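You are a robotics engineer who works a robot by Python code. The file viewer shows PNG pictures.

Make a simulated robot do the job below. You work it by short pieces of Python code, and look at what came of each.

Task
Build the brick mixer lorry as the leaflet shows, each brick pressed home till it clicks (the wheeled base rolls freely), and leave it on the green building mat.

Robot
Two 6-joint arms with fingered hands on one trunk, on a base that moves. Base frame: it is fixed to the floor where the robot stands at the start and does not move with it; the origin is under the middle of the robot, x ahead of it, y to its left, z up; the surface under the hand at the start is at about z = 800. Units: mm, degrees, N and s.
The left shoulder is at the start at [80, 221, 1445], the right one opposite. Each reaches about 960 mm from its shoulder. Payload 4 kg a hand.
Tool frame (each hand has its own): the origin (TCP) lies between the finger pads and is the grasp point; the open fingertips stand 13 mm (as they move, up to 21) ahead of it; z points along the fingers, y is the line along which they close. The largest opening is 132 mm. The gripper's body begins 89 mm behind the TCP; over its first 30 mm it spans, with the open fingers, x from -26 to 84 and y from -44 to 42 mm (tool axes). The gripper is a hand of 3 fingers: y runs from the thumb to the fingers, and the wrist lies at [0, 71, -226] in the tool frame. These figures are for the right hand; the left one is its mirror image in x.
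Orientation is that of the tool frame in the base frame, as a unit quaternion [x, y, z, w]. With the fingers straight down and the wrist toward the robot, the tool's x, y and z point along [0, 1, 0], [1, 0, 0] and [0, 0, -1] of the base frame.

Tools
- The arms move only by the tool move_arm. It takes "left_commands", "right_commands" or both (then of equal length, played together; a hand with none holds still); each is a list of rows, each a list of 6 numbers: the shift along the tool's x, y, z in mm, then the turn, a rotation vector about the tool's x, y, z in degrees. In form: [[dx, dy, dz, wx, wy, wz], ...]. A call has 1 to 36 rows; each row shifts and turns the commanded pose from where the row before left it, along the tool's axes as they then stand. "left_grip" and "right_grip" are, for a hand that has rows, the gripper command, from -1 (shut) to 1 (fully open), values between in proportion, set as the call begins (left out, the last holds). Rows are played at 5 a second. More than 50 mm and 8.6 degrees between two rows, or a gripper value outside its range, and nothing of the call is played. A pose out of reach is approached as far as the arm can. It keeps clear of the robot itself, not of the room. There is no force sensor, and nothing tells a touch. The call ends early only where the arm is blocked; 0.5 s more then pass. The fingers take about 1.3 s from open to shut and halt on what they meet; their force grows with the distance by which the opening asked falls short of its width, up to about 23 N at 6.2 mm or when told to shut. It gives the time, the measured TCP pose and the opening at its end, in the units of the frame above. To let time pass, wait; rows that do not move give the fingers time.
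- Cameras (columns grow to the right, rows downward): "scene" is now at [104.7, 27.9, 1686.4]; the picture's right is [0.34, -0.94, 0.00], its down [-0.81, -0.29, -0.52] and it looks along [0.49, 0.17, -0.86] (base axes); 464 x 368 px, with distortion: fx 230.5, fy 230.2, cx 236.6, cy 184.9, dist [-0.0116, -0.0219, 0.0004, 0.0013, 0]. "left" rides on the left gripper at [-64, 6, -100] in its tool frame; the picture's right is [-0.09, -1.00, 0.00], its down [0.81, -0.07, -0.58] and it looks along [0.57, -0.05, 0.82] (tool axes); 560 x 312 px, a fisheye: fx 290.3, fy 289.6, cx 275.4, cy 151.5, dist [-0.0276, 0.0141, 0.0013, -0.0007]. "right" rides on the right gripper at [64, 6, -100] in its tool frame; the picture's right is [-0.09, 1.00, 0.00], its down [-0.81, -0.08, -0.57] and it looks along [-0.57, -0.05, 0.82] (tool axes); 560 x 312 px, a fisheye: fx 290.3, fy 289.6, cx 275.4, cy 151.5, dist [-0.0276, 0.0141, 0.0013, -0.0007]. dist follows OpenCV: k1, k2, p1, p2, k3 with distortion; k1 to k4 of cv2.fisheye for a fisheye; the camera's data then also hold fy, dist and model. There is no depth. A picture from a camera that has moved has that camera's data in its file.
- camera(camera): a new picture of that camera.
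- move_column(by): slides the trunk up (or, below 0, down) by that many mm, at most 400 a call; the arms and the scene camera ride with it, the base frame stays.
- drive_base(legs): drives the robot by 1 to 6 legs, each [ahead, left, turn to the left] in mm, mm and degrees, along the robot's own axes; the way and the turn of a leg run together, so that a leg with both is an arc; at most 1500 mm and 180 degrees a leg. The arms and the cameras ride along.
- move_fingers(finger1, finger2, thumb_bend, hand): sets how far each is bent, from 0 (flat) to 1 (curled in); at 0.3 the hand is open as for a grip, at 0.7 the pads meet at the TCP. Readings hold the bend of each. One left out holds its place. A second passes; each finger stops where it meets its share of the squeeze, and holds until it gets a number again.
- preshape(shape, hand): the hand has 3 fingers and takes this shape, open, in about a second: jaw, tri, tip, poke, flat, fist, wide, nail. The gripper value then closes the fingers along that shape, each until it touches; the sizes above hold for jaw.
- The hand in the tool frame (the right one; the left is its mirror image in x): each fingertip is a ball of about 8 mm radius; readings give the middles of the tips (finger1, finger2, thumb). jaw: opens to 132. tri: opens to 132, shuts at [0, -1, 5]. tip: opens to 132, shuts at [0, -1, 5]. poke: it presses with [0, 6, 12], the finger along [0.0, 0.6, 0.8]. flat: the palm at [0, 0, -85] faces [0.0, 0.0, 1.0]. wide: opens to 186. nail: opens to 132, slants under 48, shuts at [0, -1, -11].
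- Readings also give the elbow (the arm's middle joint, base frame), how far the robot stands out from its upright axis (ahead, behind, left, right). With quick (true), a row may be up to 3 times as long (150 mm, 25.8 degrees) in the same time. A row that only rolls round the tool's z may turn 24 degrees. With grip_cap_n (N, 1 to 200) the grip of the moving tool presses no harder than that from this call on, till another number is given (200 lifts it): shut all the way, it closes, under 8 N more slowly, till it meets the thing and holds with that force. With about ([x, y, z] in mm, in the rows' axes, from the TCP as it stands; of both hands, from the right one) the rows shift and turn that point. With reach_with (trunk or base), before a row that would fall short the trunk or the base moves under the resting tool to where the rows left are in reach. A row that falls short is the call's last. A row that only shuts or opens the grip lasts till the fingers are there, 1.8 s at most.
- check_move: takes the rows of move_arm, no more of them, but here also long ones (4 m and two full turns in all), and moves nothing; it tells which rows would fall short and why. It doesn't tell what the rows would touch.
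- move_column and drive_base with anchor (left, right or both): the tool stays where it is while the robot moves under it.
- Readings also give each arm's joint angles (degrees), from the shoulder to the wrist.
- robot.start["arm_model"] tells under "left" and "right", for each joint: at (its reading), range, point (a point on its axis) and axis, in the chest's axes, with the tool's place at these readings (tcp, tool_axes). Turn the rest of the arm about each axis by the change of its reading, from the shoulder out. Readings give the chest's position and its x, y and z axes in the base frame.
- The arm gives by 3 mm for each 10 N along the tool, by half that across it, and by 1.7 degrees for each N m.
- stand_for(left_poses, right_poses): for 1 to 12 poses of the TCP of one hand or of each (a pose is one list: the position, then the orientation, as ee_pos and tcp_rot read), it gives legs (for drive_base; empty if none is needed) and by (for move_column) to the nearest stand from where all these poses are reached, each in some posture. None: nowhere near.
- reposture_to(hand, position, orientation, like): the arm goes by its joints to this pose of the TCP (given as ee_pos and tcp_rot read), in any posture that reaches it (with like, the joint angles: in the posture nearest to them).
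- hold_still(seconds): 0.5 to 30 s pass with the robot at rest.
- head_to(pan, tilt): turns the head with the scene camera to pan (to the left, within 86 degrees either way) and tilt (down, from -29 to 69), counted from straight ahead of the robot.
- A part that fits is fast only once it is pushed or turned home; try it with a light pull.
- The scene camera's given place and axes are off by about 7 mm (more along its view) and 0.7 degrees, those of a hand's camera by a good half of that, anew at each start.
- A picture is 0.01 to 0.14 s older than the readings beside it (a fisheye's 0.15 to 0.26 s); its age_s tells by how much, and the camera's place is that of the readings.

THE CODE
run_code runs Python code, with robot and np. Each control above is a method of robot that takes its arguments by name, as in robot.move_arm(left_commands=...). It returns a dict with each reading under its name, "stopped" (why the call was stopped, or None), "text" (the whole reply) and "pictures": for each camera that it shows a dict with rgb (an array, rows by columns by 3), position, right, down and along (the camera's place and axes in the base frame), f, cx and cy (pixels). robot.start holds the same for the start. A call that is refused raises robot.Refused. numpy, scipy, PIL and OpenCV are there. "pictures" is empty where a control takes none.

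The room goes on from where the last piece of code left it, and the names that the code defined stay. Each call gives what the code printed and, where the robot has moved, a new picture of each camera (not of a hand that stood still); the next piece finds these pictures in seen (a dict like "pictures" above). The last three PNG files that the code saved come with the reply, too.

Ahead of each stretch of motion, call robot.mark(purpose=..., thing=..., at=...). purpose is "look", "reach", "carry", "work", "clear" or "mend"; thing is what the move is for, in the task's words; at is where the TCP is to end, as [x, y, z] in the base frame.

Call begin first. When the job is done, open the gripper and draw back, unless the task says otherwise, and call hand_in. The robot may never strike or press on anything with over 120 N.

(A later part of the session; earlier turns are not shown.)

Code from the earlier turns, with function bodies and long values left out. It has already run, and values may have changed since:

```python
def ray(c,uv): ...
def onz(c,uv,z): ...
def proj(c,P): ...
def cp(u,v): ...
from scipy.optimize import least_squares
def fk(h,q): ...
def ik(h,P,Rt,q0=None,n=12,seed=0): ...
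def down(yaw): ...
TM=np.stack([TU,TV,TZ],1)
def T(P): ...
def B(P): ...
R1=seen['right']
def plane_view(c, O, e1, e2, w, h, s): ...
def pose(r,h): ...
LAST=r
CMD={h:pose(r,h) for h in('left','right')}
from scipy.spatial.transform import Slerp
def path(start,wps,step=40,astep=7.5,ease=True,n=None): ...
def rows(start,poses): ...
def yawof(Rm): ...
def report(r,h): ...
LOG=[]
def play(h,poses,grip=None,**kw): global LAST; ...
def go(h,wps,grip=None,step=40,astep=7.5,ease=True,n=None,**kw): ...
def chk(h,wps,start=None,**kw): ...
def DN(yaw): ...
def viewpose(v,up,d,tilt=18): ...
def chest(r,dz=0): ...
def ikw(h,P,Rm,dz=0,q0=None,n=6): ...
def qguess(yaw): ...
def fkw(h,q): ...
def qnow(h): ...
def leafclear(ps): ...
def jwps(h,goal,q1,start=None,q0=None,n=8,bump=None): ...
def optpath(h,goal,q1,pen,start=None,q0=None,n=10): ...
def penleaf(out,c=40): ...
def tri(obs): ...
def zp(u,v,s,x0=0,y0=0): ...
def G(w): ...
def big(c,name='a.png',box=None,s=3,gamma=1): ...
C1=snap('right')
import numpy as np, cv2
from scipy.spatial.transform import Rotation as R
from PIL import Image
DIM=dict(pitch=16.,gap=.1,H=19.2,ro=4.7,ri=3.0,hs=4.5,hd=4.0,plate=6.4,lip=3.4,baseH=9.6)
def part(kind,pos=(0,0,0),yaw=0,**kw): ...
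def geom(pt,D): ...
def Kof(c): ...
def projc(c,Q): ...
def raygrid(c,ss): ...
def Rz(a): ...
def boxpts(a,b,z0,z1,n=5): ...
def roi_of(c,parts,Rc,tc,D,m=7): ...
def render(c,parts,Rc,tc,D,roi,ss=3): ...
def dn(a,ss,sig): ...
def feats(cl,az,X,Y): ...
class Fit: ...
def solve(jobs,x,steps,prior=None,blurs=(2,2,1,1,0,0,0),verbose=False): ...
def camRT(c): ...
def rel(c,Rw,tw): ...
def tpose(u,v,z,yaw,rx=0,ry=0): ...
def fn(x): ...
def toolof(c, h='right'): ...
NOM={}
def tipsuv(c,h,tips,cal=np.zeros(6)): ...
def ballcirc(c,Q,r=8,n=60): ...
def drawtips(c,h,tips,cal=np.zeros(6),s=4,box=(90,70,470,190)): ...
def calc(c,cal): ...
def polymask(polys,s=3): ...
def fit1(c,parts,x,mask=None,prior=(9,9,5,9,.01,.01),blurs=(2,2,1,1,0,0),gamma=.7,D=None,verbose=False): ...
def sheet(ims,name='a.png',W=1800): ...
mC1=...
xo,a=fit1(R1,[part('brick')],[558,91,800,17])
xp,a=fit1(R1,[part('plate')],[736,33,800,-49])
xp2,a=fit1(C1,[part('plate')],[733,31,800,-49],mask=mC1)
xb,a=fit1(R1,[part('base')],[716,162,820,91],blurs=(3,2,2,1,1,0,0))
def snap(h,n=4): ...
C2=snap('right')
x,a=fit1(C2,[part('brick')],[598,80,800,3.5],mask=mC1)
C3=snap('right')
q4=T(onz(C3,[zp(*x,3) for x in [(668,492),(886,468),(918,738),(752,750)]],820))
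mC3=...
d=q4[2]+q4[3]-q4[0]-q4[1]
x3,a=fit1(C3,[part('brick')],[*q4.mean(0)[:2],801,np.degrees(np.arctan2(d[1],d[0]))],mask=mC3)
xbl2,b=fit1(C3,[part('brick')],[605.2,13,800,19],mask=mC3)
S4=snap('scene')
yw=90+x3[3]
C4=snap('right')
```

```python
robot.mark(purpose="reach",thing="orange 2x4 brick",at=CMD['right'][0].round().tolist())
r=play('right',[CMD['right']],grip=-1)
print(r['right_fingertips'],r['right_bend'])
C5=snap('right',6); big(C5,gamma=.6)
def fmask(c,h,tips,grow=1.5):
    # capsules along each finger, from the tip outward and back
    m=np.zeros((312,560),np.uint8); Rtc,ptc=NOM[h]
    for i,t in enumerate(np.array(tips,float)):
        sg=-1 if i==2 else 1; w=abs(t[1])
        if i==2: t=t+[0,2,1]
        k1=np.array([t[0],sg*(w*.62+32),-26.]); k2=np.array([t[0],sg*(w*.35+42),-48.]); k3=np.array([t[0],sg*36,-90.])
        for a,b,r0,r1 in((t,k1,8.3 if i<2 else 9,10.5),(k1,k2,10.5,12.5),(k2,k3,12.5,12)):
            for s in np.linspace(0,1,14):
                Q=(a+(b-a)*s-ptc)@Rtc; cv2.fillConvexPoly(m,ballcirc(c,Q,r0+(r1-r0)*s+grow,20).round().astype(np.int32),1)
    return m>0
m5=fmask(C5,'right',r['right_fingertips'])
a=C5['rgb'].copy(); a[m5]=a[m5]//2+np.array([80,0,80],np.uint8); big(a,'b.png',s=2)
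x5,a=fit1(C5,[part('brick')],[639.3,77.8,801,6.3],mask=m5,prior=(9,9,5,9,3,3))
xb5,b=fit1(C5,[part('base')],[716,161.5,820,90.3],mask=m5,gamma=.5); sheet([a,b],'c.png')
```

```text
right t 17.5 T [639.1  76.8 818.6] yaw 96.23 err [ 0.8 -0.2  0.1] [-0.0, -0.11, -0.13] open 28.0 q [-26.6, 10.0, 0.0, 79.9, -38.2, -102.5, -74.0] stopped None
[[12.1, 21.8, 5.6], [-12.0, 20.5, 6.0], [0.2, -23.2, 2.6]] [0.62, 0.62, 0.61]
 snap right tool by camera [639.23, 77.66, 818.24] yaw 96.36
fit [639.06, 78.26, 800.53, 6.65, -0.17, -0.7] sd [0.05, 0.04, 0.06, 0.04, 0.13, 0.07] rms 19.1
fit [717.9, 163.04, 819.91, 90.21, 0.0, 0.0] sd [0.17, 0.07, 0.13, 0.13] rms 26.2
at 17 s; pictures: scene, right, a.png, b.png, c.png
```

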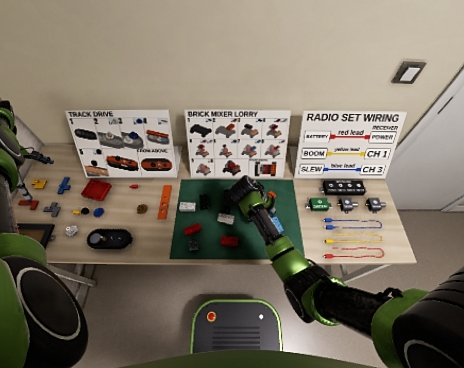

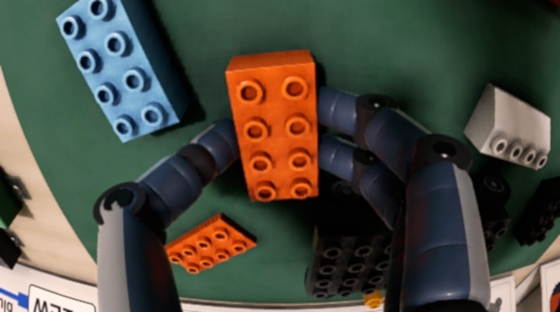

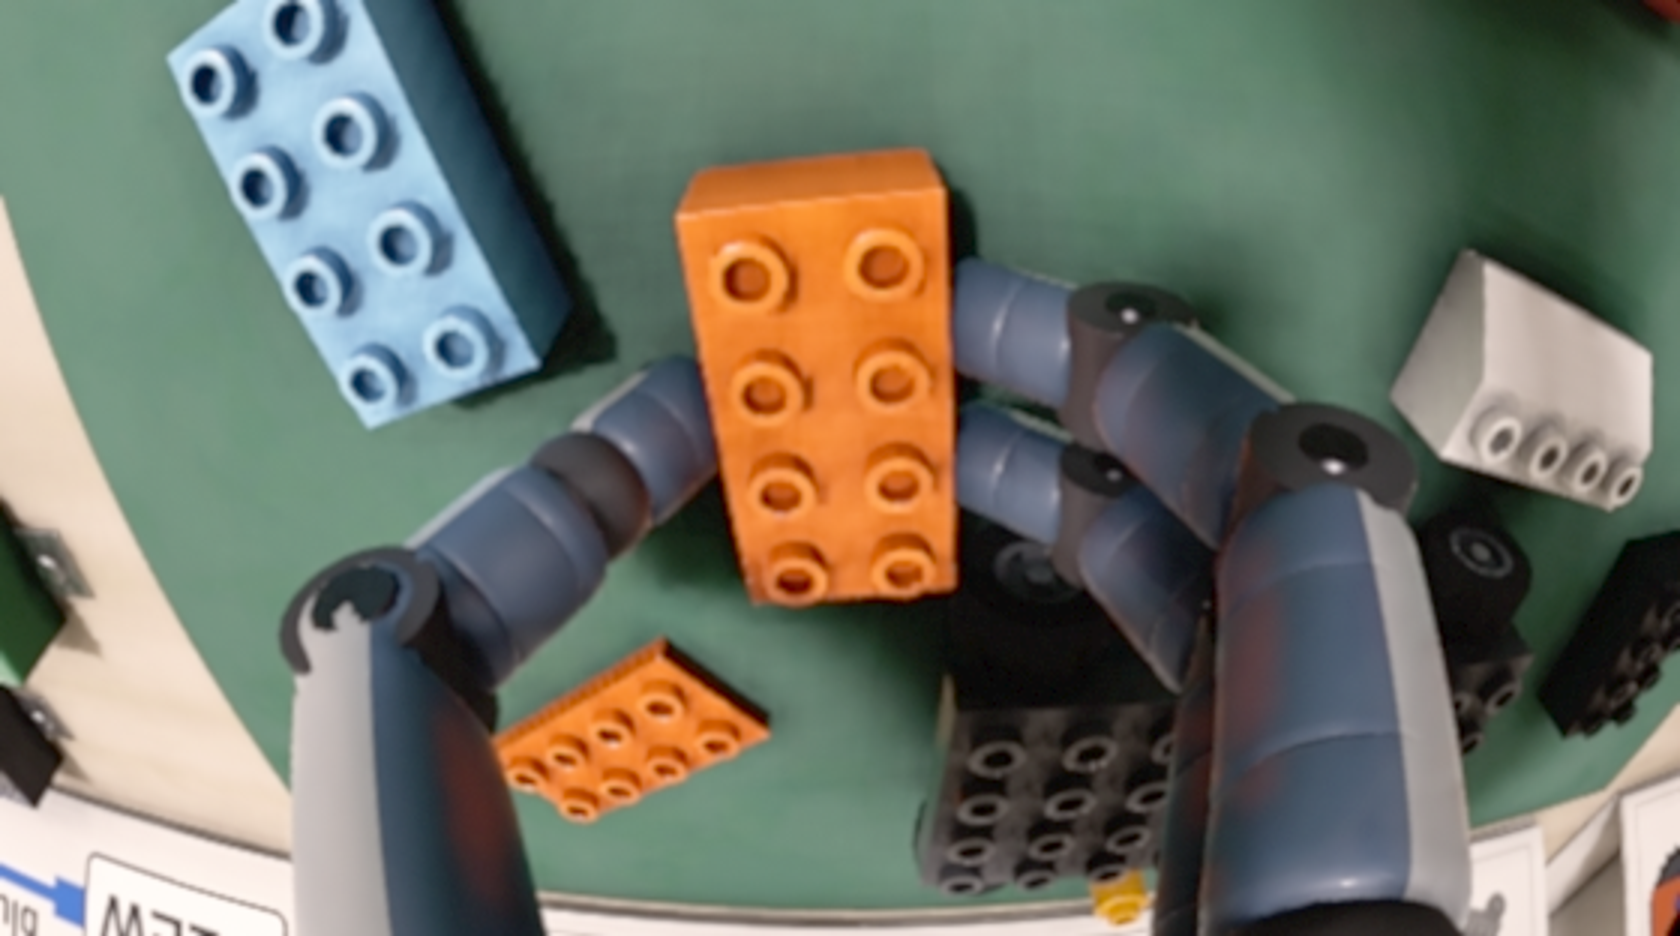

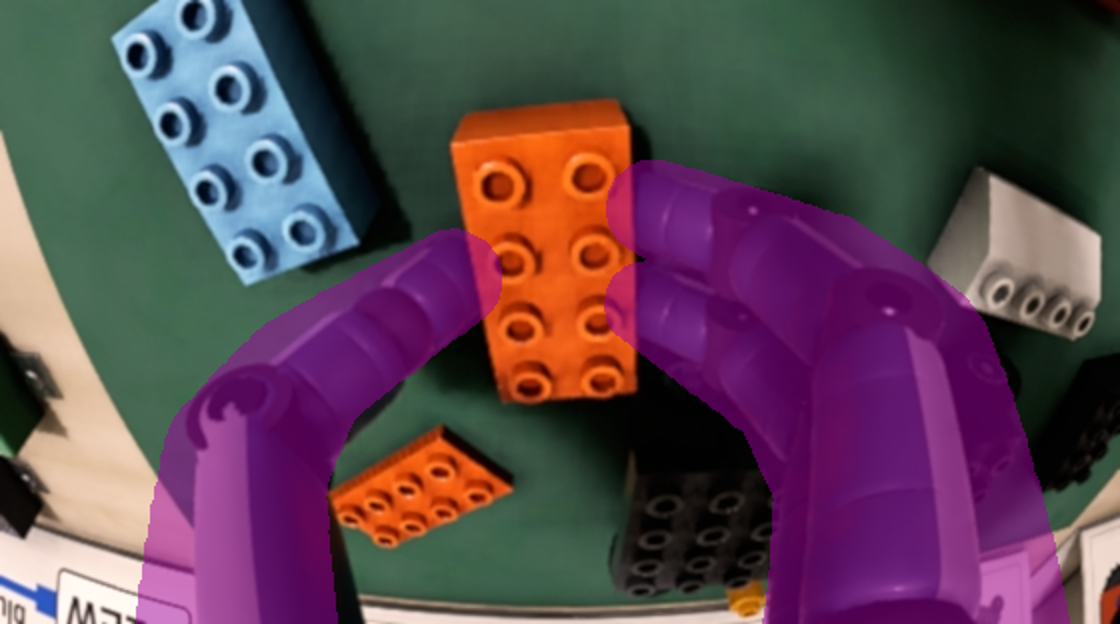

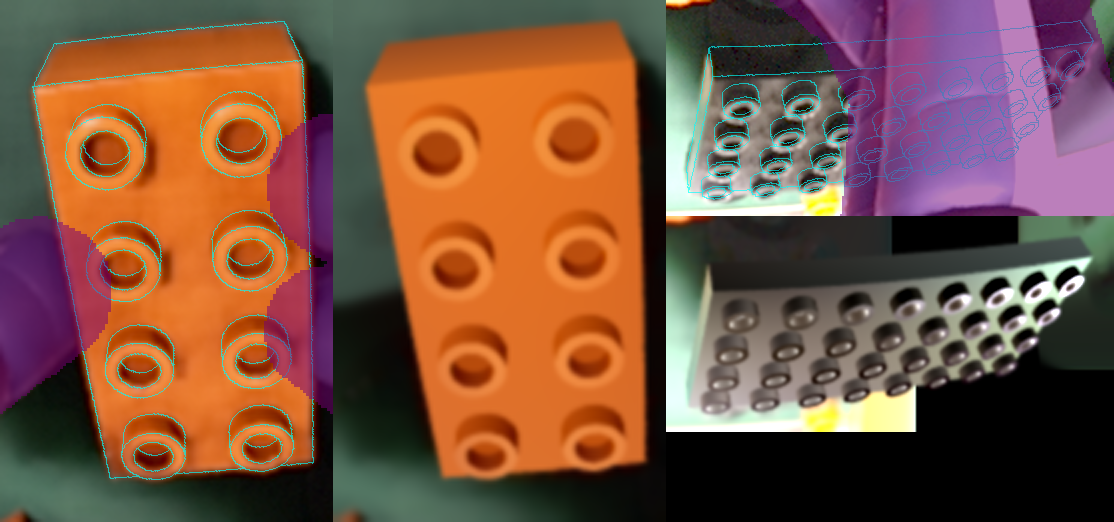

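```python
OBS=[]
CAL={'right':np.zeros(6),'left':np.zeros(6)}
def cc(c): return calc(c,CAL[c.get('hand','right')])
def fit6(c,name,parts,x,mask=None,gamma=.7,blurs=(2,1,1,0,0),tilt=1.5,store=True,D=None,zsd=5):
    c2=cc(c); f=lambda x: rel(c2,*tpose(*x[:6]))+(D or DIM,)
    x=np.array(list(x)+[0,0][:6-len(x)],float); F=Fit(c2,parts,*f(x)[:2],mask=mask,gamma=gamma,D=D); dist=np.linalg.norm(f(x)[1])/200
    pr=np.array([9,9,zsd,9,tilt,tilt])
    y,sd,Hh=solve([(F,f)],x,np.array([.15,.15,.3,.3,.6,.6])*dist,pr,blurs)
    if store: OBS.append(dict(c=c,name=name,x=y,H=Hh-np.diag(1/pr**2)*.9,cal=CAL[c.get('hand','right')].copy()))
    print(name,np.round(y,2).tolist(),'sd',np.round(sd,2).tolist(),'rms %.1f'%F.rms); return y,F.pic(*f(y),k=max(2,int(450/max(F.I.shape[:2]))))
for c in (R1,C1): c['hand']='right'
m4=fmask(C4,'right',LOG[-2]['right_fingertips']); ims=[]
BR=[part('brick')]; PL=[part('plate')]; BA=[part('base')]; SL=[part('slope')]; B22=[part('b22')]
for c,m in((C1,mC1),(C2,mC1),(C3,mC3),(C4,m4)):
    ims.append(fit6(c,'blue',BR,[605.2,13,800.3,18.8],m)[1])
for c,m,x in((R1,None,xp),(C1,mC1,xp2),(C3,mC3,xp2),(C4,m4,xp2)):
    ims.append(fit6(c,'plate',PL,x,m)[1])
for c,m,x in((R1,None,xb),(C1,mC1,xb5),(C4,m4,xb5)):
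    ims.append(fit6(c,'base0',BA,x,m,gamma=.5)[1])
ims.append(fit6(R1,'or0',BR,xo)[1]); ims.append(fit6(C1,'or0',BR,[555,89.1,799.6,15.8])[1])
ims.append(fit6(C2,'or1',BR,[597.5,79.9,801,3.7],mC1)[1])
ims.append(fit6(C3,'or2',BR,x3,mC3)[1]); ims.append(fit6(C4,'or2',BR,x3,m4)[1])
sheet(ims,W=2200)
```

```text
blue [605.27, 13.06, 799.99, 19.0, 0.17, -0.01] sd [0.1, 0.1, 0.14, 0.11, 0.18, 0.17] rms 18.3
blue [605.26, 12.77, 800.55, 18.78, 0.53, 0.15] sd [0.08, 0.08, 0.09, 0.09, 0.13, 0.12] rms 20.4
blue [605.16, 13.14, 800.08, 18.82, -0.1, -0.51] sd [0.04, 0.06, 0.06, 0.08, 0.1, 0.1] rms 21.1
blue [605.42, 13.04, 798.73, 19.15, -0.35, -0.53] sd [0.03, 0.04, 0.04, 0.05, 0.07, 0.08] rms 24.0
plate [736.16, 34.24, 804.09, -49.88, 0.19, 1.68] sd [0.16, 0.24, 0.39, 0.33, 0.58, 0.6] rms 16.2
plate [732.42, 32.49, 801.46, -49.34, 0.19, -0.24] sd [0.18, 0.1, 0.16, 0.23, 0.3, 0.31] rms 13.0
plate [733.03, 32.27, 800.96, -49.53, 0.09, -0.37] sd [0.14, 0.07, 0.09, 0.15, 0.17, 0.19] rms 14.8
plate [733.88, 32.79, 799.83, -49.43, 0.0, -0.42] sd [0.11, 0.05, 0.08, 0.11, 0.15, 0.16] rms 16.4
base0 [716.4, 161.41, 822.08, 90.07, 0.7, 1.47] sd [0.12, 0.09, 0.26, 0.1, 0.23, 0.26] rms 19.7
base0 [717.74, 162.47, 821.34, 90.72, 0.18, -0.54] sd [0.11, 0.07, 0.09, 0.11, 0.11, 0.14] rms 16.2
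base0 [716.49, 162.84, 821.56, 90.42, -0.2, -0.3] sd [0.1, 0.05, 0.1, 0.09, 0.12, 0.08] rms 18.2
or0 [559.91, 91.75, 805.19, 15.97, 2.15, 0.22] sd [0.27, 0.21, 0.32, 0.28, 0.54, 0.38] rms 19.5
or0 [554.67, 89.07, 800.32, 15.79, 0.45, -0.42] sd [0.09, 0.09, 0.15, 0.07, 0.26, 0.21] rms 17.3
or1 [597.94, 80.0, 800.92, 3.71, 0.13, -0.65] sd [0.15, 0.1, 0.14, 0.1, 0.29, 0.14] rms 33.2
or2 [639.91, 77.62, 799.08, 6.42, 0.49, -0.61] sd [0.16, 0.08, 0.14, 0.11, 0.24, 0.14] rms 32.2
or2 [638.93, 77.92, 799.48, 6.7, 0.23, -0.6] sd [0.04, 0.04, 0.05, 0.03, 0.11, 0.06] rms 18.3
at 17 s; pictures: none, as the robot has not moved
```

```python
def xof(Rw,tw):
    Rt=TM.T@Rw; yaw=np.arctan2(Rt[1,0],Rt[0,0]); rv=np.degrees(R.from_matrix(Rt@Rz(-np.degrees(yaw))).as_rotvec())
    return np.r_[T(tw),np.degrees(yaw)+rv[2],rv[:2]]
def wrap(a): return (a+180)%360-180
def calib(h,obs=None):
    obs=[o for o in (obs or OBS) if o['c']['hand']==h]; names=sorted({o['name'] for o in obs}); pics=[]
    for o in obs:
        if not any(o['c'] is q for q in pics): pics.append(o['c'])
    n0=7; n1=n0+4*len(names); x0=np.zeros(n1+6*len(pics)); x0[6]=800.5
    for i,n in enumerate(names): x0[n0+4*i:n0+4*i+4]=np.mean([o['x'][:4] for o in obs if o['name']==n],0)
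    for o in obs:
        o['rel']=rel(calc(o['c'],o['cal']),*tpose(*o['x'])); d=np.linalg.norm(o['rel'][1]); dv=T(tpose(*o['x'])[1]-o['c']['position'])/d
        Cv=np.linalg.inv(o['H'])*2; Cv[:3,:3]+=np.eye(3)*.1**2+np.outer(dv,dv)*(d*d/150**2*.4)**2; Cv[3:,3:]+=np.diag([.1,.2,.2])**2
        o['W']=np.linalg.cholesky(np.linalg.inv(Cv)).T
    def f(x):
        res=[x[:3]/3,x[3:6]/.5,[(x[6]-801)/3],(x[n1:].reshape(-1,6)/[.4,.4,.4,.08,.08,.08]).ravel()]
        for i,n in enumerate(names): res.append([0 if n.startswith('base') else (x[n0+4*i+2]-x[6])/.05])
        for o in obs:
            i=names.index(o['name']); j=[k for k,q in enumerate(pics) if q is o['c']][0]
            Rc,pc=camRT(calc(o['c'],x[:6]+x[n1+6*j:n1+6*j+6])); e=xof(Rc@o['rel'][0],pc+Rc@o['rel'][1])-np.r_[x[n0+4*i:n0+4*i+4],0,0]; e[3]=wrap(e[3]); res.append(o['W']@e)
        return np.concatenate(res)
    s=least_squares(f,x0,loss='soft_l1',f_scale=2); sd=np.sqrt(np.diag(np.linalg.inv(s.jac.T@s.jac)))
    print('cal',np.round(s.x[:7],2).tolist(),'sd',np.round(sd[:7],2).tolist(),'chi',np.sqrt(np.mean(s.fun**2)).round(2))
    out={n:s.x[n0+4*i:n0+4*i+4] for i,n in enumerate(names)}; print({n:np.round(v,1).tolist() for n,v in out.items()})
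    return s.x[:6],s.x[6],out
CAL['right'],ZM,POS=calib('right')
x5,a=fit6(C5,'held',BR,x5,m5,store=False,gamma=1)
x5b,a=fit6(C5,'held',BR,x5,m5,store=False,gamma=.7)
x5b,a=fit6(C5,'held',BR,x5,m5,store=False,gamma=1.6)
```

```text
cal [-0.71, 1.93, 0.36, 0.31, 0.05, -0.02, 800.24] sd [1.08, 1.4, 1.81, 0.08, 0.17, 0.24, 2.17] chi 0.82
{'base0': [716.5, 161.2, 823.0, 90.5], 'blue': [606.5, 12.5, 800.2, 19.0], 'or0': [555.9, 88.7, 800.2, 15.8], 'or1': [599.3, 79.8, 800.2, 3.8], 'or2': [640.2, 77.1, 800.2, 6.6], 'plate': [735.1, 31.9, 800.2, -49.4]}
held [640.25, 77.76, 800.86, 6.72, 0.04, -0.22] sd [0.05, 0.04, 0.05, 0.03, 0.12, 0.07] rms 18.8
held [640.22, 77.69, 801.02, 6.7, -0.14, -0.38] sd [0.05, 0.04, 0.06, 0.04, 0.12, 0.07] rms 19.1
held [640.52, 77.74, 800.43, 6.71, 0.0, -0.27] sd [0.05, 0.04, 0.06, 0.04, 0.12, 0.07] rms 20.2
at 17 s; pictures: none, as the robot has not moved
```

```python
def dest(asm,loc,lyaw,dz=0):
    # asm: (u,v,z,yaw) of the base (z = its underside, long axis x toward the rear = +v); loc in its axes
    return np.r_[np.array(asm[:3])+Rz(asm[3])@np.array(loc,float)+[0,0,dz],asm[3]+lyaw]
def cmdfor(h,held,tgt,level=0.,sym=180):
    Rh,th=tpose(*held); dy=(tgt[3]-held[3]+sym/2)%sym-sym/2
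    Rg,tg=tpose(tgt[0],tgt[1],tgt[2],held[3]+dy,held[4]*(1-level),held[5]*(1-level)); dR=Rg@Rh.T
    return tg+dR@(CMD[h][0]-th),dR@CMD[h][1]
def up(pz,d): return (pz[0]+np.array([0,0,d]) if np.isscalar(d) else pz[0]+B(d),pz[1])
BH=9.6; HB=19.2
ASM=POS['base0'].copy()
LOC={'orange':((-48,0,BH),90),'black':((16,0,BH),0),'red':((0,0,BH+HB),90),'white':((32,0,BH+HB),90),'redS':((0,0,BH+2*HB),-90),'whiteS':((32,0,BH+2*HB),90),
 'grey':((16,0,BH+3*HB),0),'blue':((-48,0,BH+HB),90),'plate':((-48,0,BH+2*HB),90)}
hov=cmdfor('right',x5,dest(ASM,*LOC['orange'],dz=14)); c0=CMD['right']
print(T(hov[0]),yawof(hov[1]),ikw('right',*hov,q0=qnow('right')))
robot.mark(purpose="carry",thing="orange 2x4 brick",at=up(hov,-14)[0].round().tolist())
sl=Slerp([0,1],R.from_matrix([c0[1],hov[1]]))
r=go('right',[up(c0,[0,-1,24]),(c0[0]+B([16,5,47]),sl(.3).as_matrix()),(hov[0]+B([-18,-9,7]),sl(.8).as_matrix()),hov],step=24)
C6=snap('right',6); big(C6,gamma=.5)
```

```text
[714.9 112.6 864.2] 90.09259389843473 [array([ -26. ,   25.9,    0. ,   64.2,  -37.1, -106.4,  -69.8])]
right t 19.2 T [717.3 113.3 863.7] yaw 89.88 err [ 2.4  0.6 -0.5] [0.22, 0.21, -0.21] open 28.0 q [-25.9, 25.3, 0.0, 65.7, -36.9, -106.9, -70.1] stopped None
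 snap right tool by camera [717.3, 114.63, 864.07] yaw 89.93
at 19 s; pictures: scene, right, a.png
```

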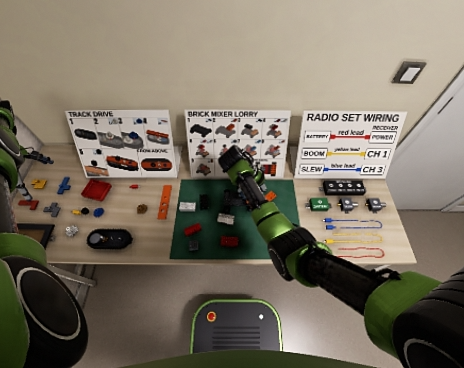

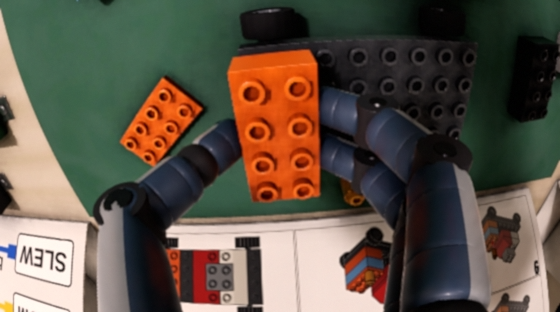

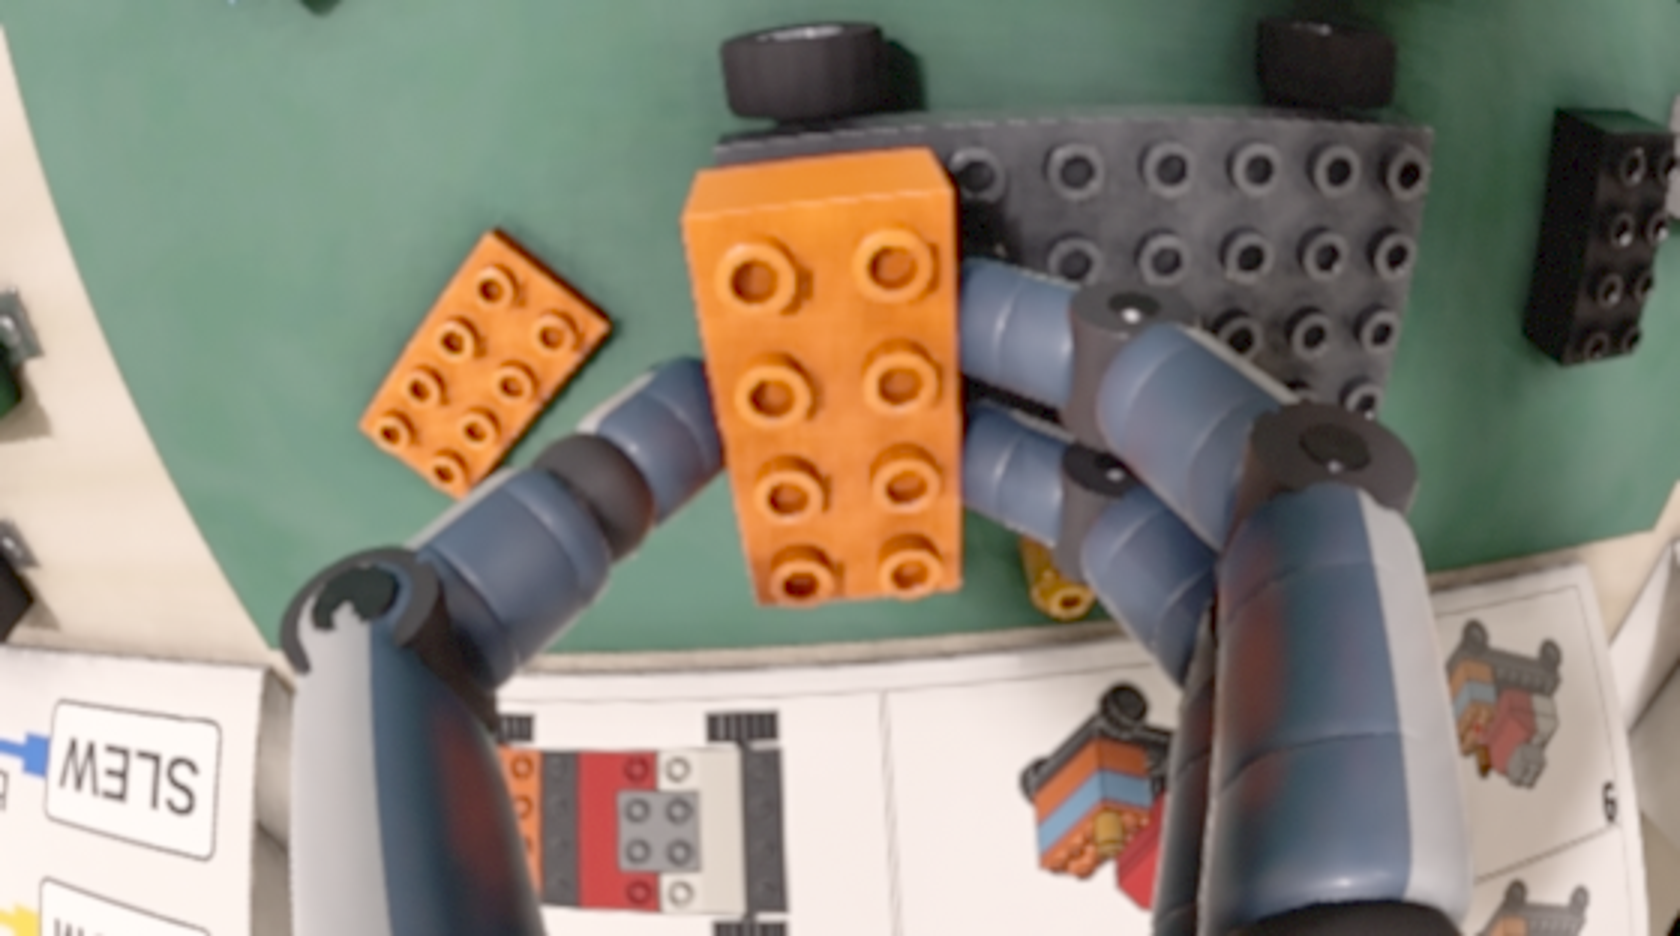

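```python
def omask(c,parts,x,grow=2):
    c2=cc(c); C,_,_=render(c2,parts,*rel(c2,*tpose(*x)),DIM,(0,0,560,312),1); m=(C>=0).astype(np.uint8)
    return cv2.dilate(m,cv2.getStructuringElement(cv2.MORPH_ELLIPSE,(2*grow+1,)*2))>0 if grow>0 else m>0
def carry_x(x,c_old,c_new):
    Rr,tr=rel(cc(c_old),*tpose(*x)); Rc,pc=camRT(cc(c_new)); return xof(Rc@Rr,pc+Rc@tr)
def fmask(c,h,tips,grow=1.5):
    m=np.zeros((312,560),np.uint8); Rtc,ptc=NOM[h]
    for i,t in enumerate(np.array(tips,float)):
        sg=-1 if i==2 else 1; w=abs(t[1])
        if i==2: t=t+[0,2,1]
        k1=np.array([t[0],sg*(w*.68+26),-26.]); k2=np.array([t[0],sg*(w*.42+30),-48.]); k3=np.array([t[0],sg*(w*.1+27),-90.])
        for a,b,r0,r1 in((t,k1,8 if i<2 else 9,10),(k1,k2,10,10.5),(k2,k3,10.5,10)):
            for s in np.linspace(0,1,14):
                Q=(a+(b-a)*s-ptc)@Rtc; cv2.fillConvexPoly(m,ballcirc(c,Q,r0+(r1-r0)*s+grow,20).round().astype(np.int32),1)
    return m>0
m6=fmask(C6,'right',LAST['right_fingertips'])
x6,a=fit6(C6,'held',BR,carry_x(x5,C5,C6),m6,store=False,gamma=1)
DIM['baseH']=9.6
xb6,b=fit6(C6,'base0',BA,ASM,m6|omask(C6,BR,x6),gamma=.7)
xp6,d=fit6(C6,'plate',PL,[735,32,800.2,-49.4],m6,gamma=1)
def relerr(held,asm,key):
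    Ra,ta=tpose(*asm); Rh,th=tpose(*held); e=Ra.T@(th-ta)-np.array(LOC[key][0]); Rr=Ra.T@Rh; yw=np.degrees(np.arctan2(Rr[1,0],Rr[0,0]))
    rv=np.degrees(R.from_matrix(Rr@Rz(-yw)).as_rotvec())
    print('in base axes (x to rear, y to robot): off',np.round(e,2).tolist(),'yaw %.2f'%((yw-LOC[key][1]+45)%90-45),'tilt',np.round(rv[:2],2).tolist()); return e
relerr(x6,xb6,'orange'); print(dest(xb6,*LOC['orange']))
aa=C6['rgb'].copy(); aa[m6]=aa[m6]//2+np.array([80,0,80],np.uint8)
sheet([a,b,d,aa])
```

```text
held [718.46, 115.1, 847.02, 0.25, -1.04, -0.16] sd [0.04, 0.04, 0.05, 0.04, 0.13, 0.07] rms 19.9
base0 [718.17, 162.78, 823.55, 90.38, -1.25, -1.95] sd [0.07, 0.09, 0.18, 0.06, 0.16, 0.21] rms 18.8
plate [736.09, 33.42, 799.77, -49.43, 0.18, -0.05] sd [0.08, 0.08, 0.13, 0.08, 0.19, 0.23] rms 18.9
in base axes (x to rear, y to robot): off [-0.19, -0.75, 12.8] yaw -0.10 tilt [1.79, -0.22]
[718.5 114.8 833.2 180.4]
at 19 s; pictures: a.png
```

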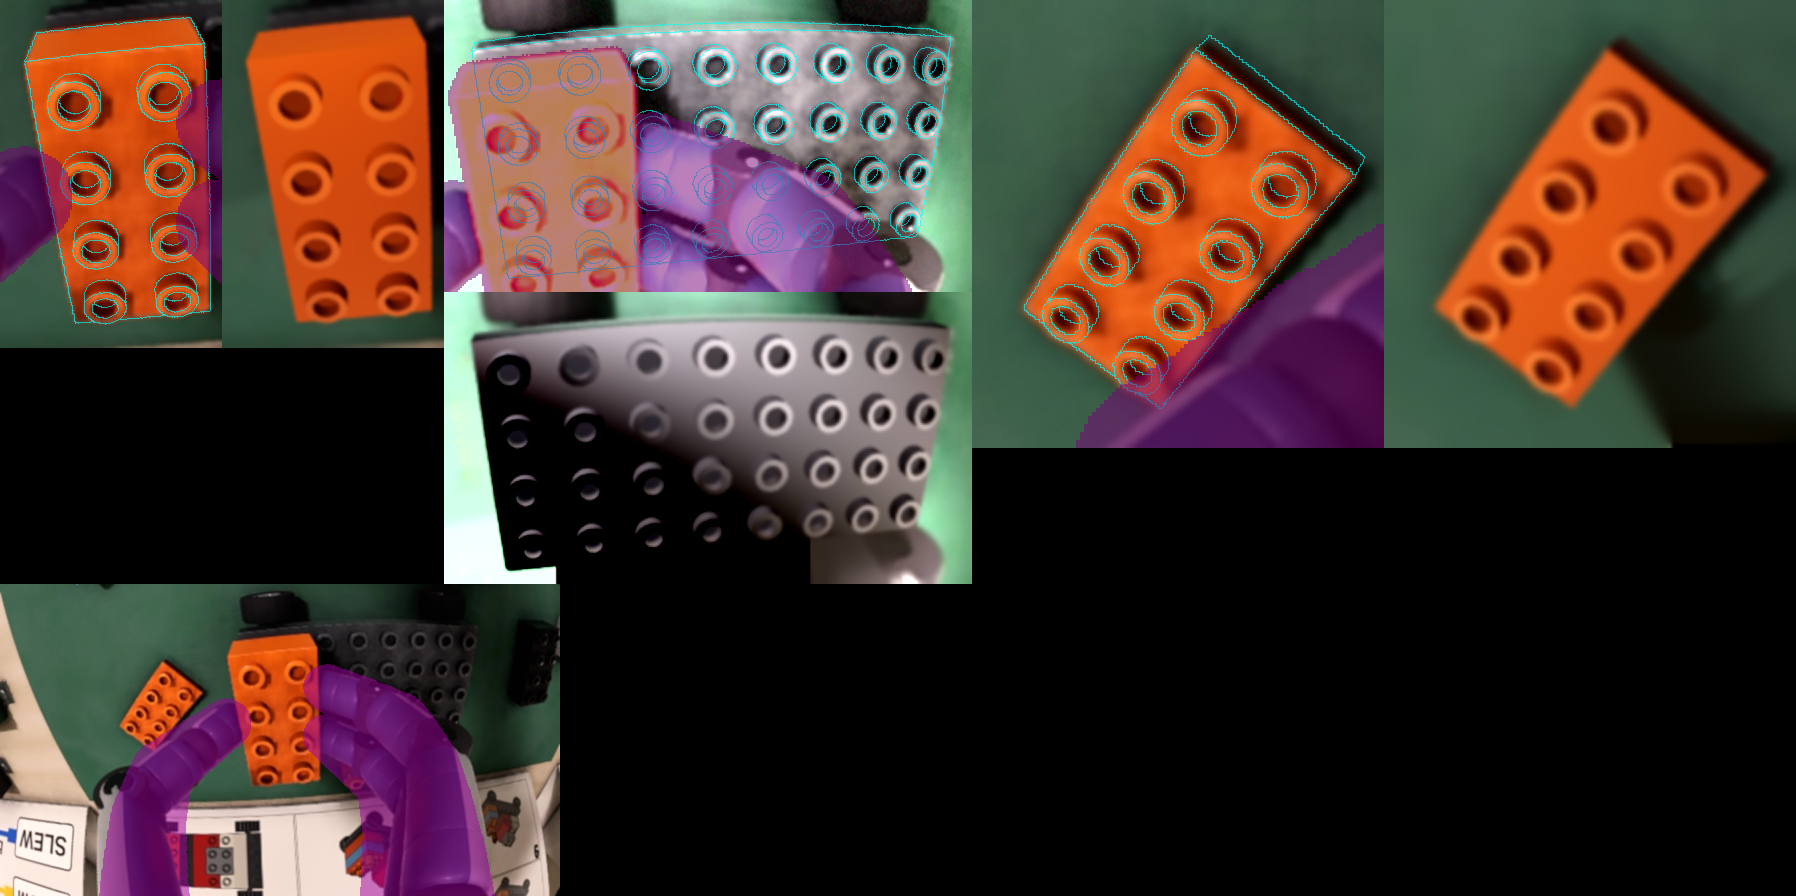

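```python
c2=cc(C6); mm=m6|omask(C6,BR,x6)
def fn(x):
    D=dict(DIM); D.update(baseH=x[4],ro=x[5],ri=x[6],hs=x[7],hd=x[8],gap=x[9]); return rel(c2,*tpose(x[0],x[1],x[2]-x[4],x[3]))+(D,)
x=[718.2,162.8,832.5,90.4,9.6,4.65,2.9,4.4,3.5,0]
F=Fit(c2,BA,*fn(x)[:2],mask=mm,gamma=.8)
x,sd,_=solve([(F,fn)],x,[.15,.15,.3,.2,1,.15,.15,.3,.4,.15],prior=[9,9,9,9,4,1,1,1,2,1],blurs=(1,1,1,0,0,0,0),verbose=True); print(np.round(sd,2).tolist())
Image.fromarray(F.pic(*fn(x),k=5)).save('a.png')
def fn2(x):
    D=dict(DIM); D.update(H=x[6],ro=x[7],ri=x[8],hs=x[9],hd=x[10],gap=x[11]); return rel(cc(C4),*tpose(*x[:6]))+(D,)
y=[640.2,77.3,800.3,6.7,0,0,19.2,4.65,2.9,4.4,3.5,0]
F=Fit(cc(C4),BR,*fn2(y)[:2],mask=m4,gamma=1)
y,sd,_=solve([(F,fn2)],y,[.1,.1,.2,.2,.4,.4,.4,.15,.15,.3,.4,.15],prior=[9,9,9,9,.3,.3,2,1,1,1,2,1],blurs=(1,1,0,0,0,0),verbose=True); print(np.round(sd,2).tolist())
```

```text
1 [717.89, 163.15, 831.75, 90.36, 5.41, 4.75, 2.74, 4.84, 2.94, 0.07] [15.5]
1 [717.85, 163.22, 831.58, 90.33, 5.05, 4.74, 2.8, 4.91, 2.87, 0.29] [14.3]
1 [717.85, 163.26, 831.41, 90.31, 4.99, 4.74, 2.79, 5.0, 2.57, 0.44] [14.3]
0 [717.8, 163.2, 831.58, 90.31, 4.21, 4.71, 2.79, 4.96, 2.79, 0.31] [16.0]
0 [717.79, 163.17, 831.76, 90.33, 4.12, 4.72, 2.78, 4.84, 2.63, 0.29] [15.9]
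0 [717.81, 163.19, 831.76, 90.35, 3.92, 4.73, 2.78, 4.81, 2.73, 0.24] [15.9]
0 [717.81, 163.19, 831.85, 90.35, 3.63, 4.74, 2.78, 4.71, 2.71, 0.21] [15.9]
[0.06, 0.07, 0.19, 0.05, 0.58, 0.04, 0.04, 0.17, 0.75, 0.12]
1 [640.25, 77.35, 800.34, 6.75, 0.36, -0.2, 18.64, 4.84, 2.77, 4.31, 4.67, -0.01] [18.1]
1 [640.14, 77.33, 800.51, 6.74, 0.26, 0.01, 18.68, 4.81, 2.86, 4.17, 4.27, 0.04] [15.2]
0 [640.12, 77.33, 800.54, 6.76, 0.24, -0.01, 18.72, 4.76, 2.9, 4.1, 4.02, 0.06] [17.4]
0 [640.09, 77.34, 800.59, 6.76, 0.26, 0.01, 18.71, 4.75, 2.9, 4.08, 3.84, 0.07] [17.3]
0 [640.1, 77.33, 800.62, 6.76, 0.24, -0.01, 18.66, 4.74, 2.9, 4.08, 3.77, 0.07] [17.2]
0 [640.12, 77.32, 800.63, 6.76, 0.22, -0.02, 18.63, 4.74, 2.9, 4.08, 3.71, 0.06] [17.2]
[0.05, 0.03, 0.1, 0.03, 0.1, 0.07, 0.1, 0.02, 0.02, 0.06, 0.15, 0.02]
at 19 s; pictures: a.png
```

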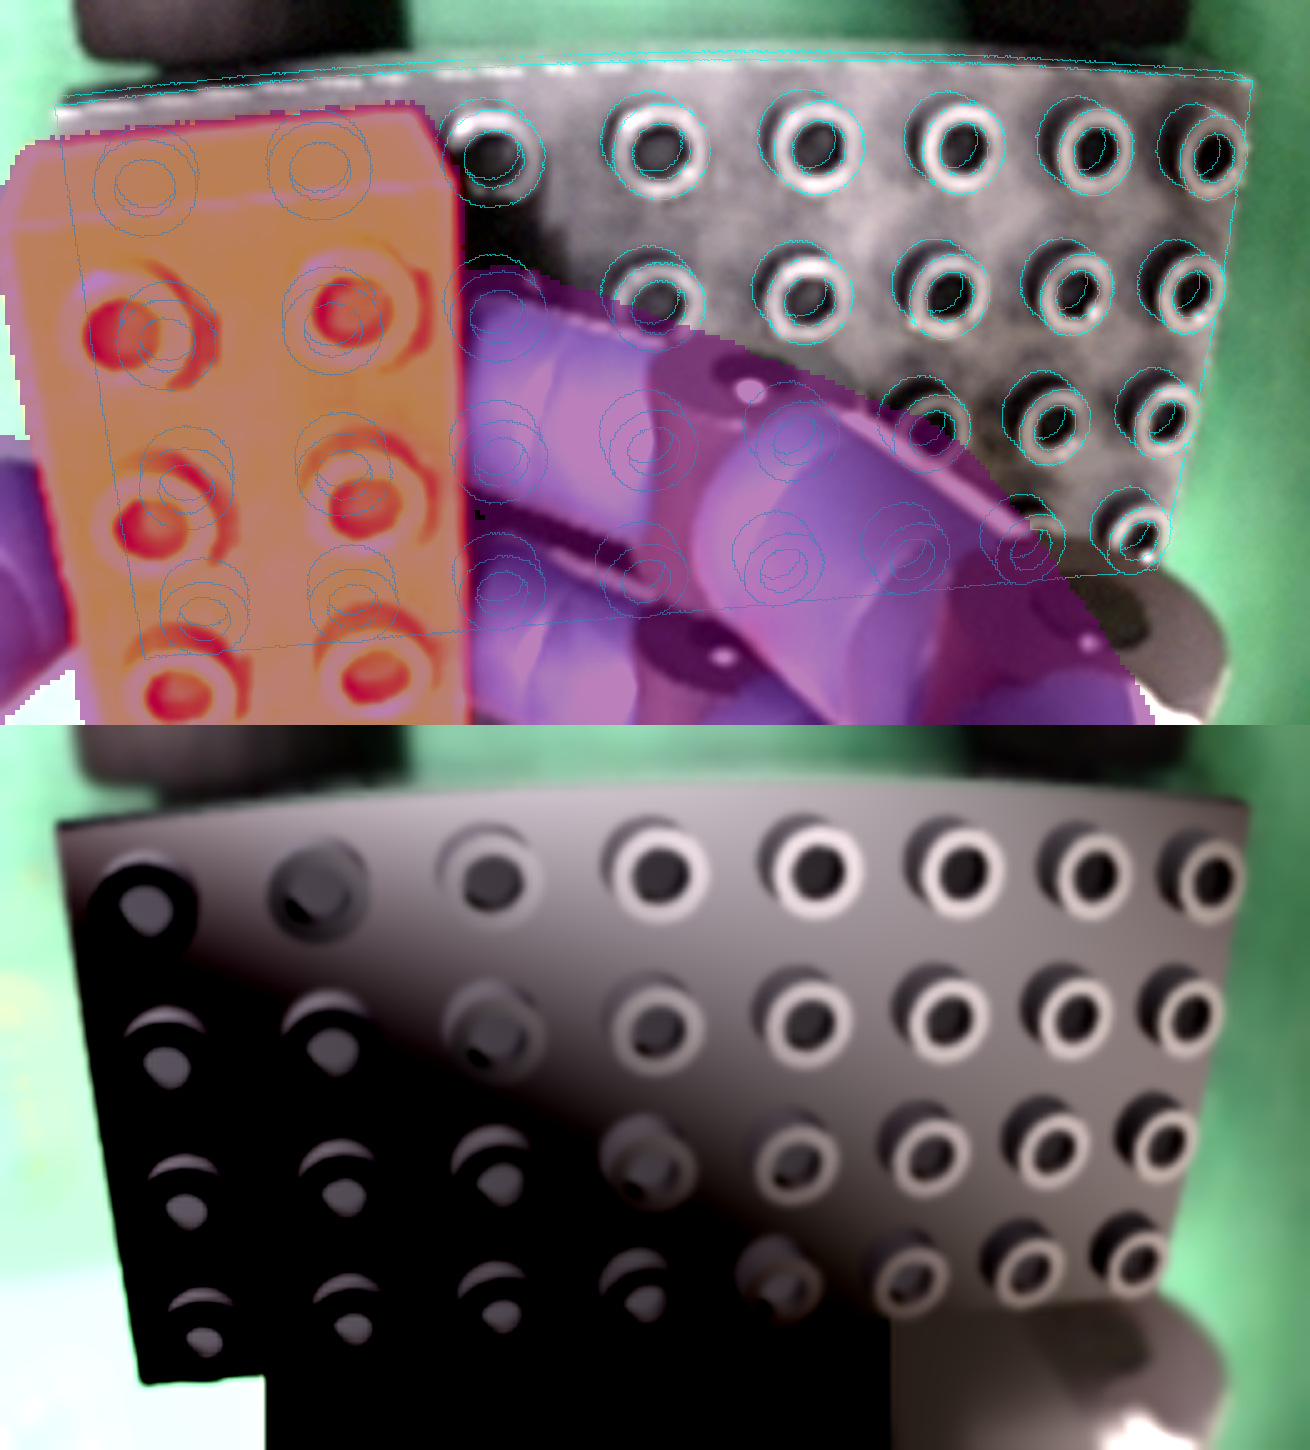

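```python
DIM.update(ro=4.72,ri=2.87,hs=4.3,hd=3.7,gap=.08)
ASM=np.array([717.8,163.2,832.1-BH,90.35])
seat=cmdfor('right',x6,dest(ASM,*LOC['orange']),level=.7)
robot.mark(purpose="work",thing="orange 2x4 brick",at=seat[0].round().tolist())
r=go('right',[up(seat,8),up(seat,0)],step=4,ease=False)
print(r['right_fingertips'])
def look2(h,key,parts,xprev,cprev,asmparts,asm,gam=.8,n=5,show=True):
    c=snap(h,n); m=fmask(c,h,LAST[h+'_fingertips'])
    x,a=fit6(c,'held',parts,carry_x(xprev,cprev,c),m,store=False,gamma=1,blurs=(2,2,1,1,0,0))
    xa,b=fit1(cc(c),asmparts,asm[:4],m|omask(c,parts,x),gamma=gam,prior=(9,9,3,9,.01,.01))
    relerr(x,xa,key)
    if show: sheet([a,b],'b.png'); big(c,gamma=.6)
    return c,x,xa
C7,x7,xa=look2('right','orange',BR,x6,C6,BA,ASM)
```

```text
right t 20.4 T [715.6 113.7 852.3] yaw 90.00 err [1.  1.2 3. ] [0.07, 0.04, -0.19] open 27.9 q [-25.7, 25.4, 0.0, 63.5, -36.1, -104.9, -68.8] stopped None
[[12.1, 21.8, 5.6], [-12.0, 20.5, 6.0], [0.2, -23.2, 2.6]]
 snap right tool by camera [716.37, 114.72, 852.11] yaw 89.92
held [717.2, 115.38, 835.85, 0.26, -0.61, 0.08] sd [0.04, 0.04, 0.05, 0.04, 0.12, 0.07] rms 19.2
fit [717.21, 163.65, 822.88, 90.68, 0.0, 0.0] sd [0.05, 0.07, 0.12, 0.05] rms 17.5
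in base axes (x to rear, y to robot): off [-0.26, 0.58, 3.38] yaw -0.42 tilt [0.09, 0.61]
at 20 s; pictures: scene, right, b.png, a.png
```

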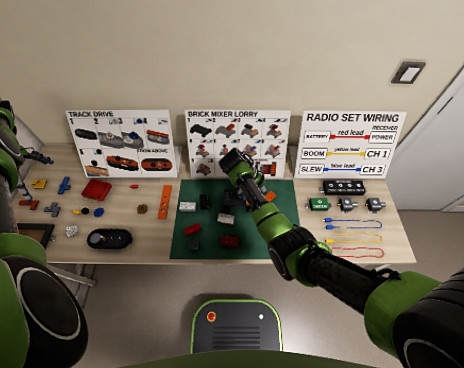

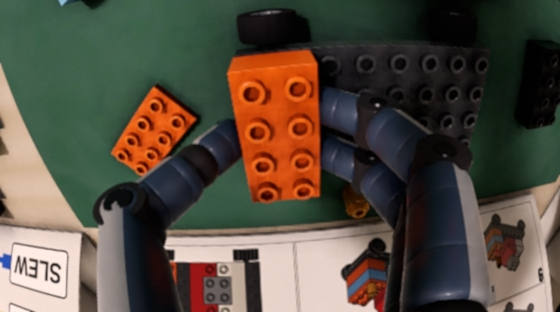

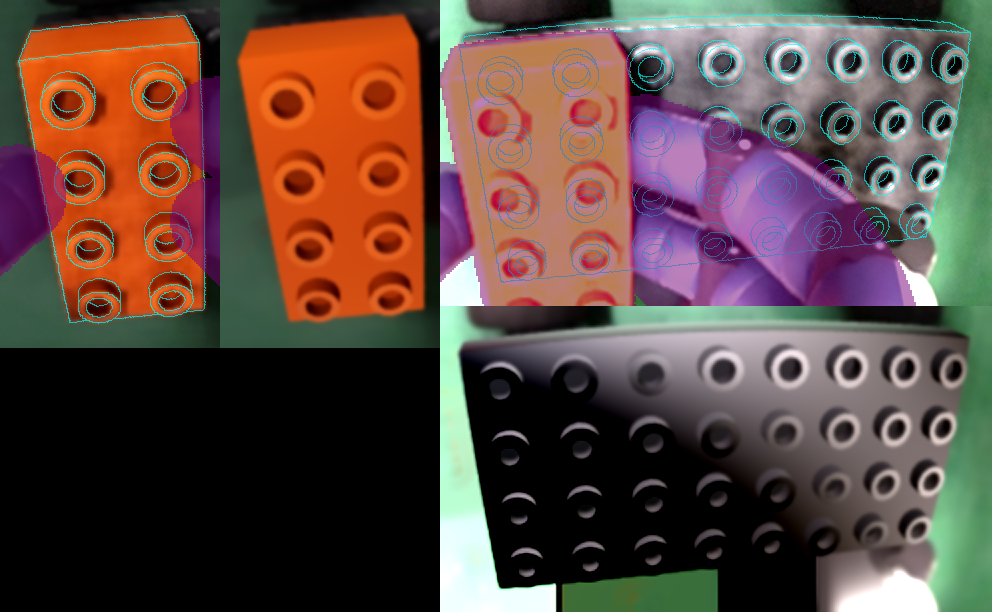

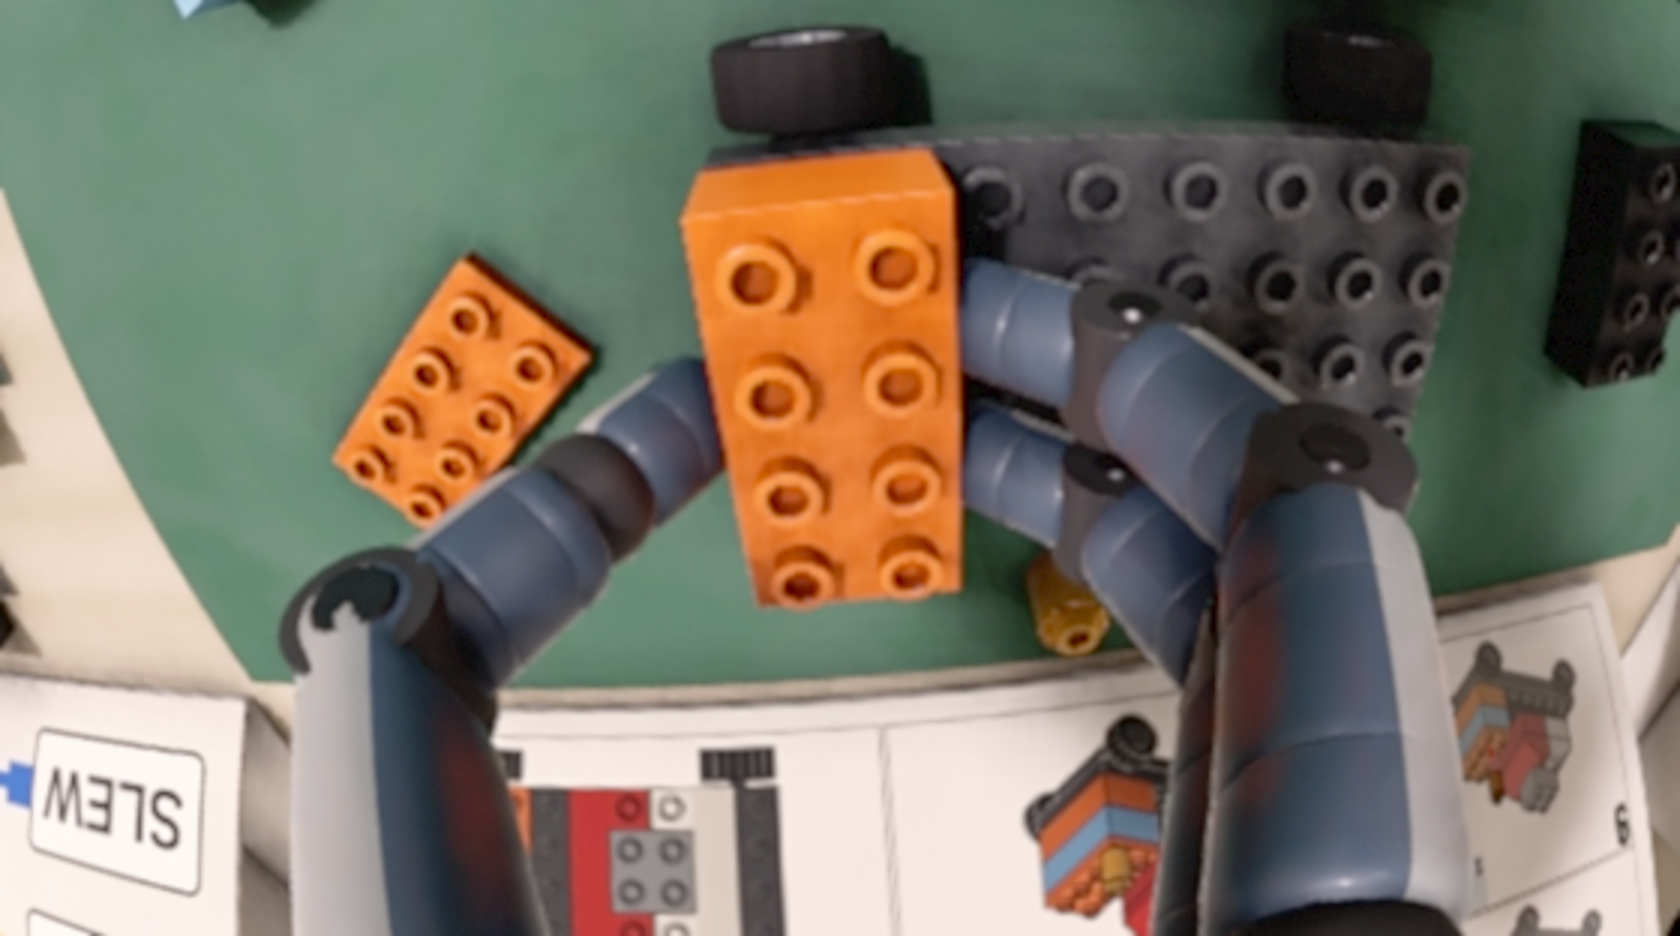

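```python
r=go('right',[up(seat,[.3,0,-5])],step=2,ease=False)
print(r['right_fingertips'])
C8,x8,xa=look2('right','orange',BR,x7,C7,BA,xa)
```

```text
right t 21.4 T [716.  114.2 851.5] yaw 89.88 err [1.1 1.7 7.2] [0.07, 0.05, -0.3] open 29.5 q [-25.7, 25.8, 0.0, 62.7, -36.0, -104.6, -68.5] stopped None
[[11.8, 19.5, 4.9], [-13.0, 19.7, 4.3], [0.2, -23.2, 2.6]]
 snap right tool by camera [716.3, 115.11, 851.24] yaw 89.87
held [716.87, 115.47, 835.89, 0.3, 0.23, 0.25] sd [0.04, 0.04, 0.05, 0.04, 0.12, 0.07] rms 18.9
fit [716.81, 163.57, 823.17, 90.53, 0.0, 0.0] sd [0.05, 0.08, 0.12, 0.05] rms 17.4
in base axes (x to rear, y to robot): off [-0.1, 0.39, 3.12] yaw -0.23 tilt [0.25, -0.24]
at 22 s; pictures: scene, b.png, a.png
```

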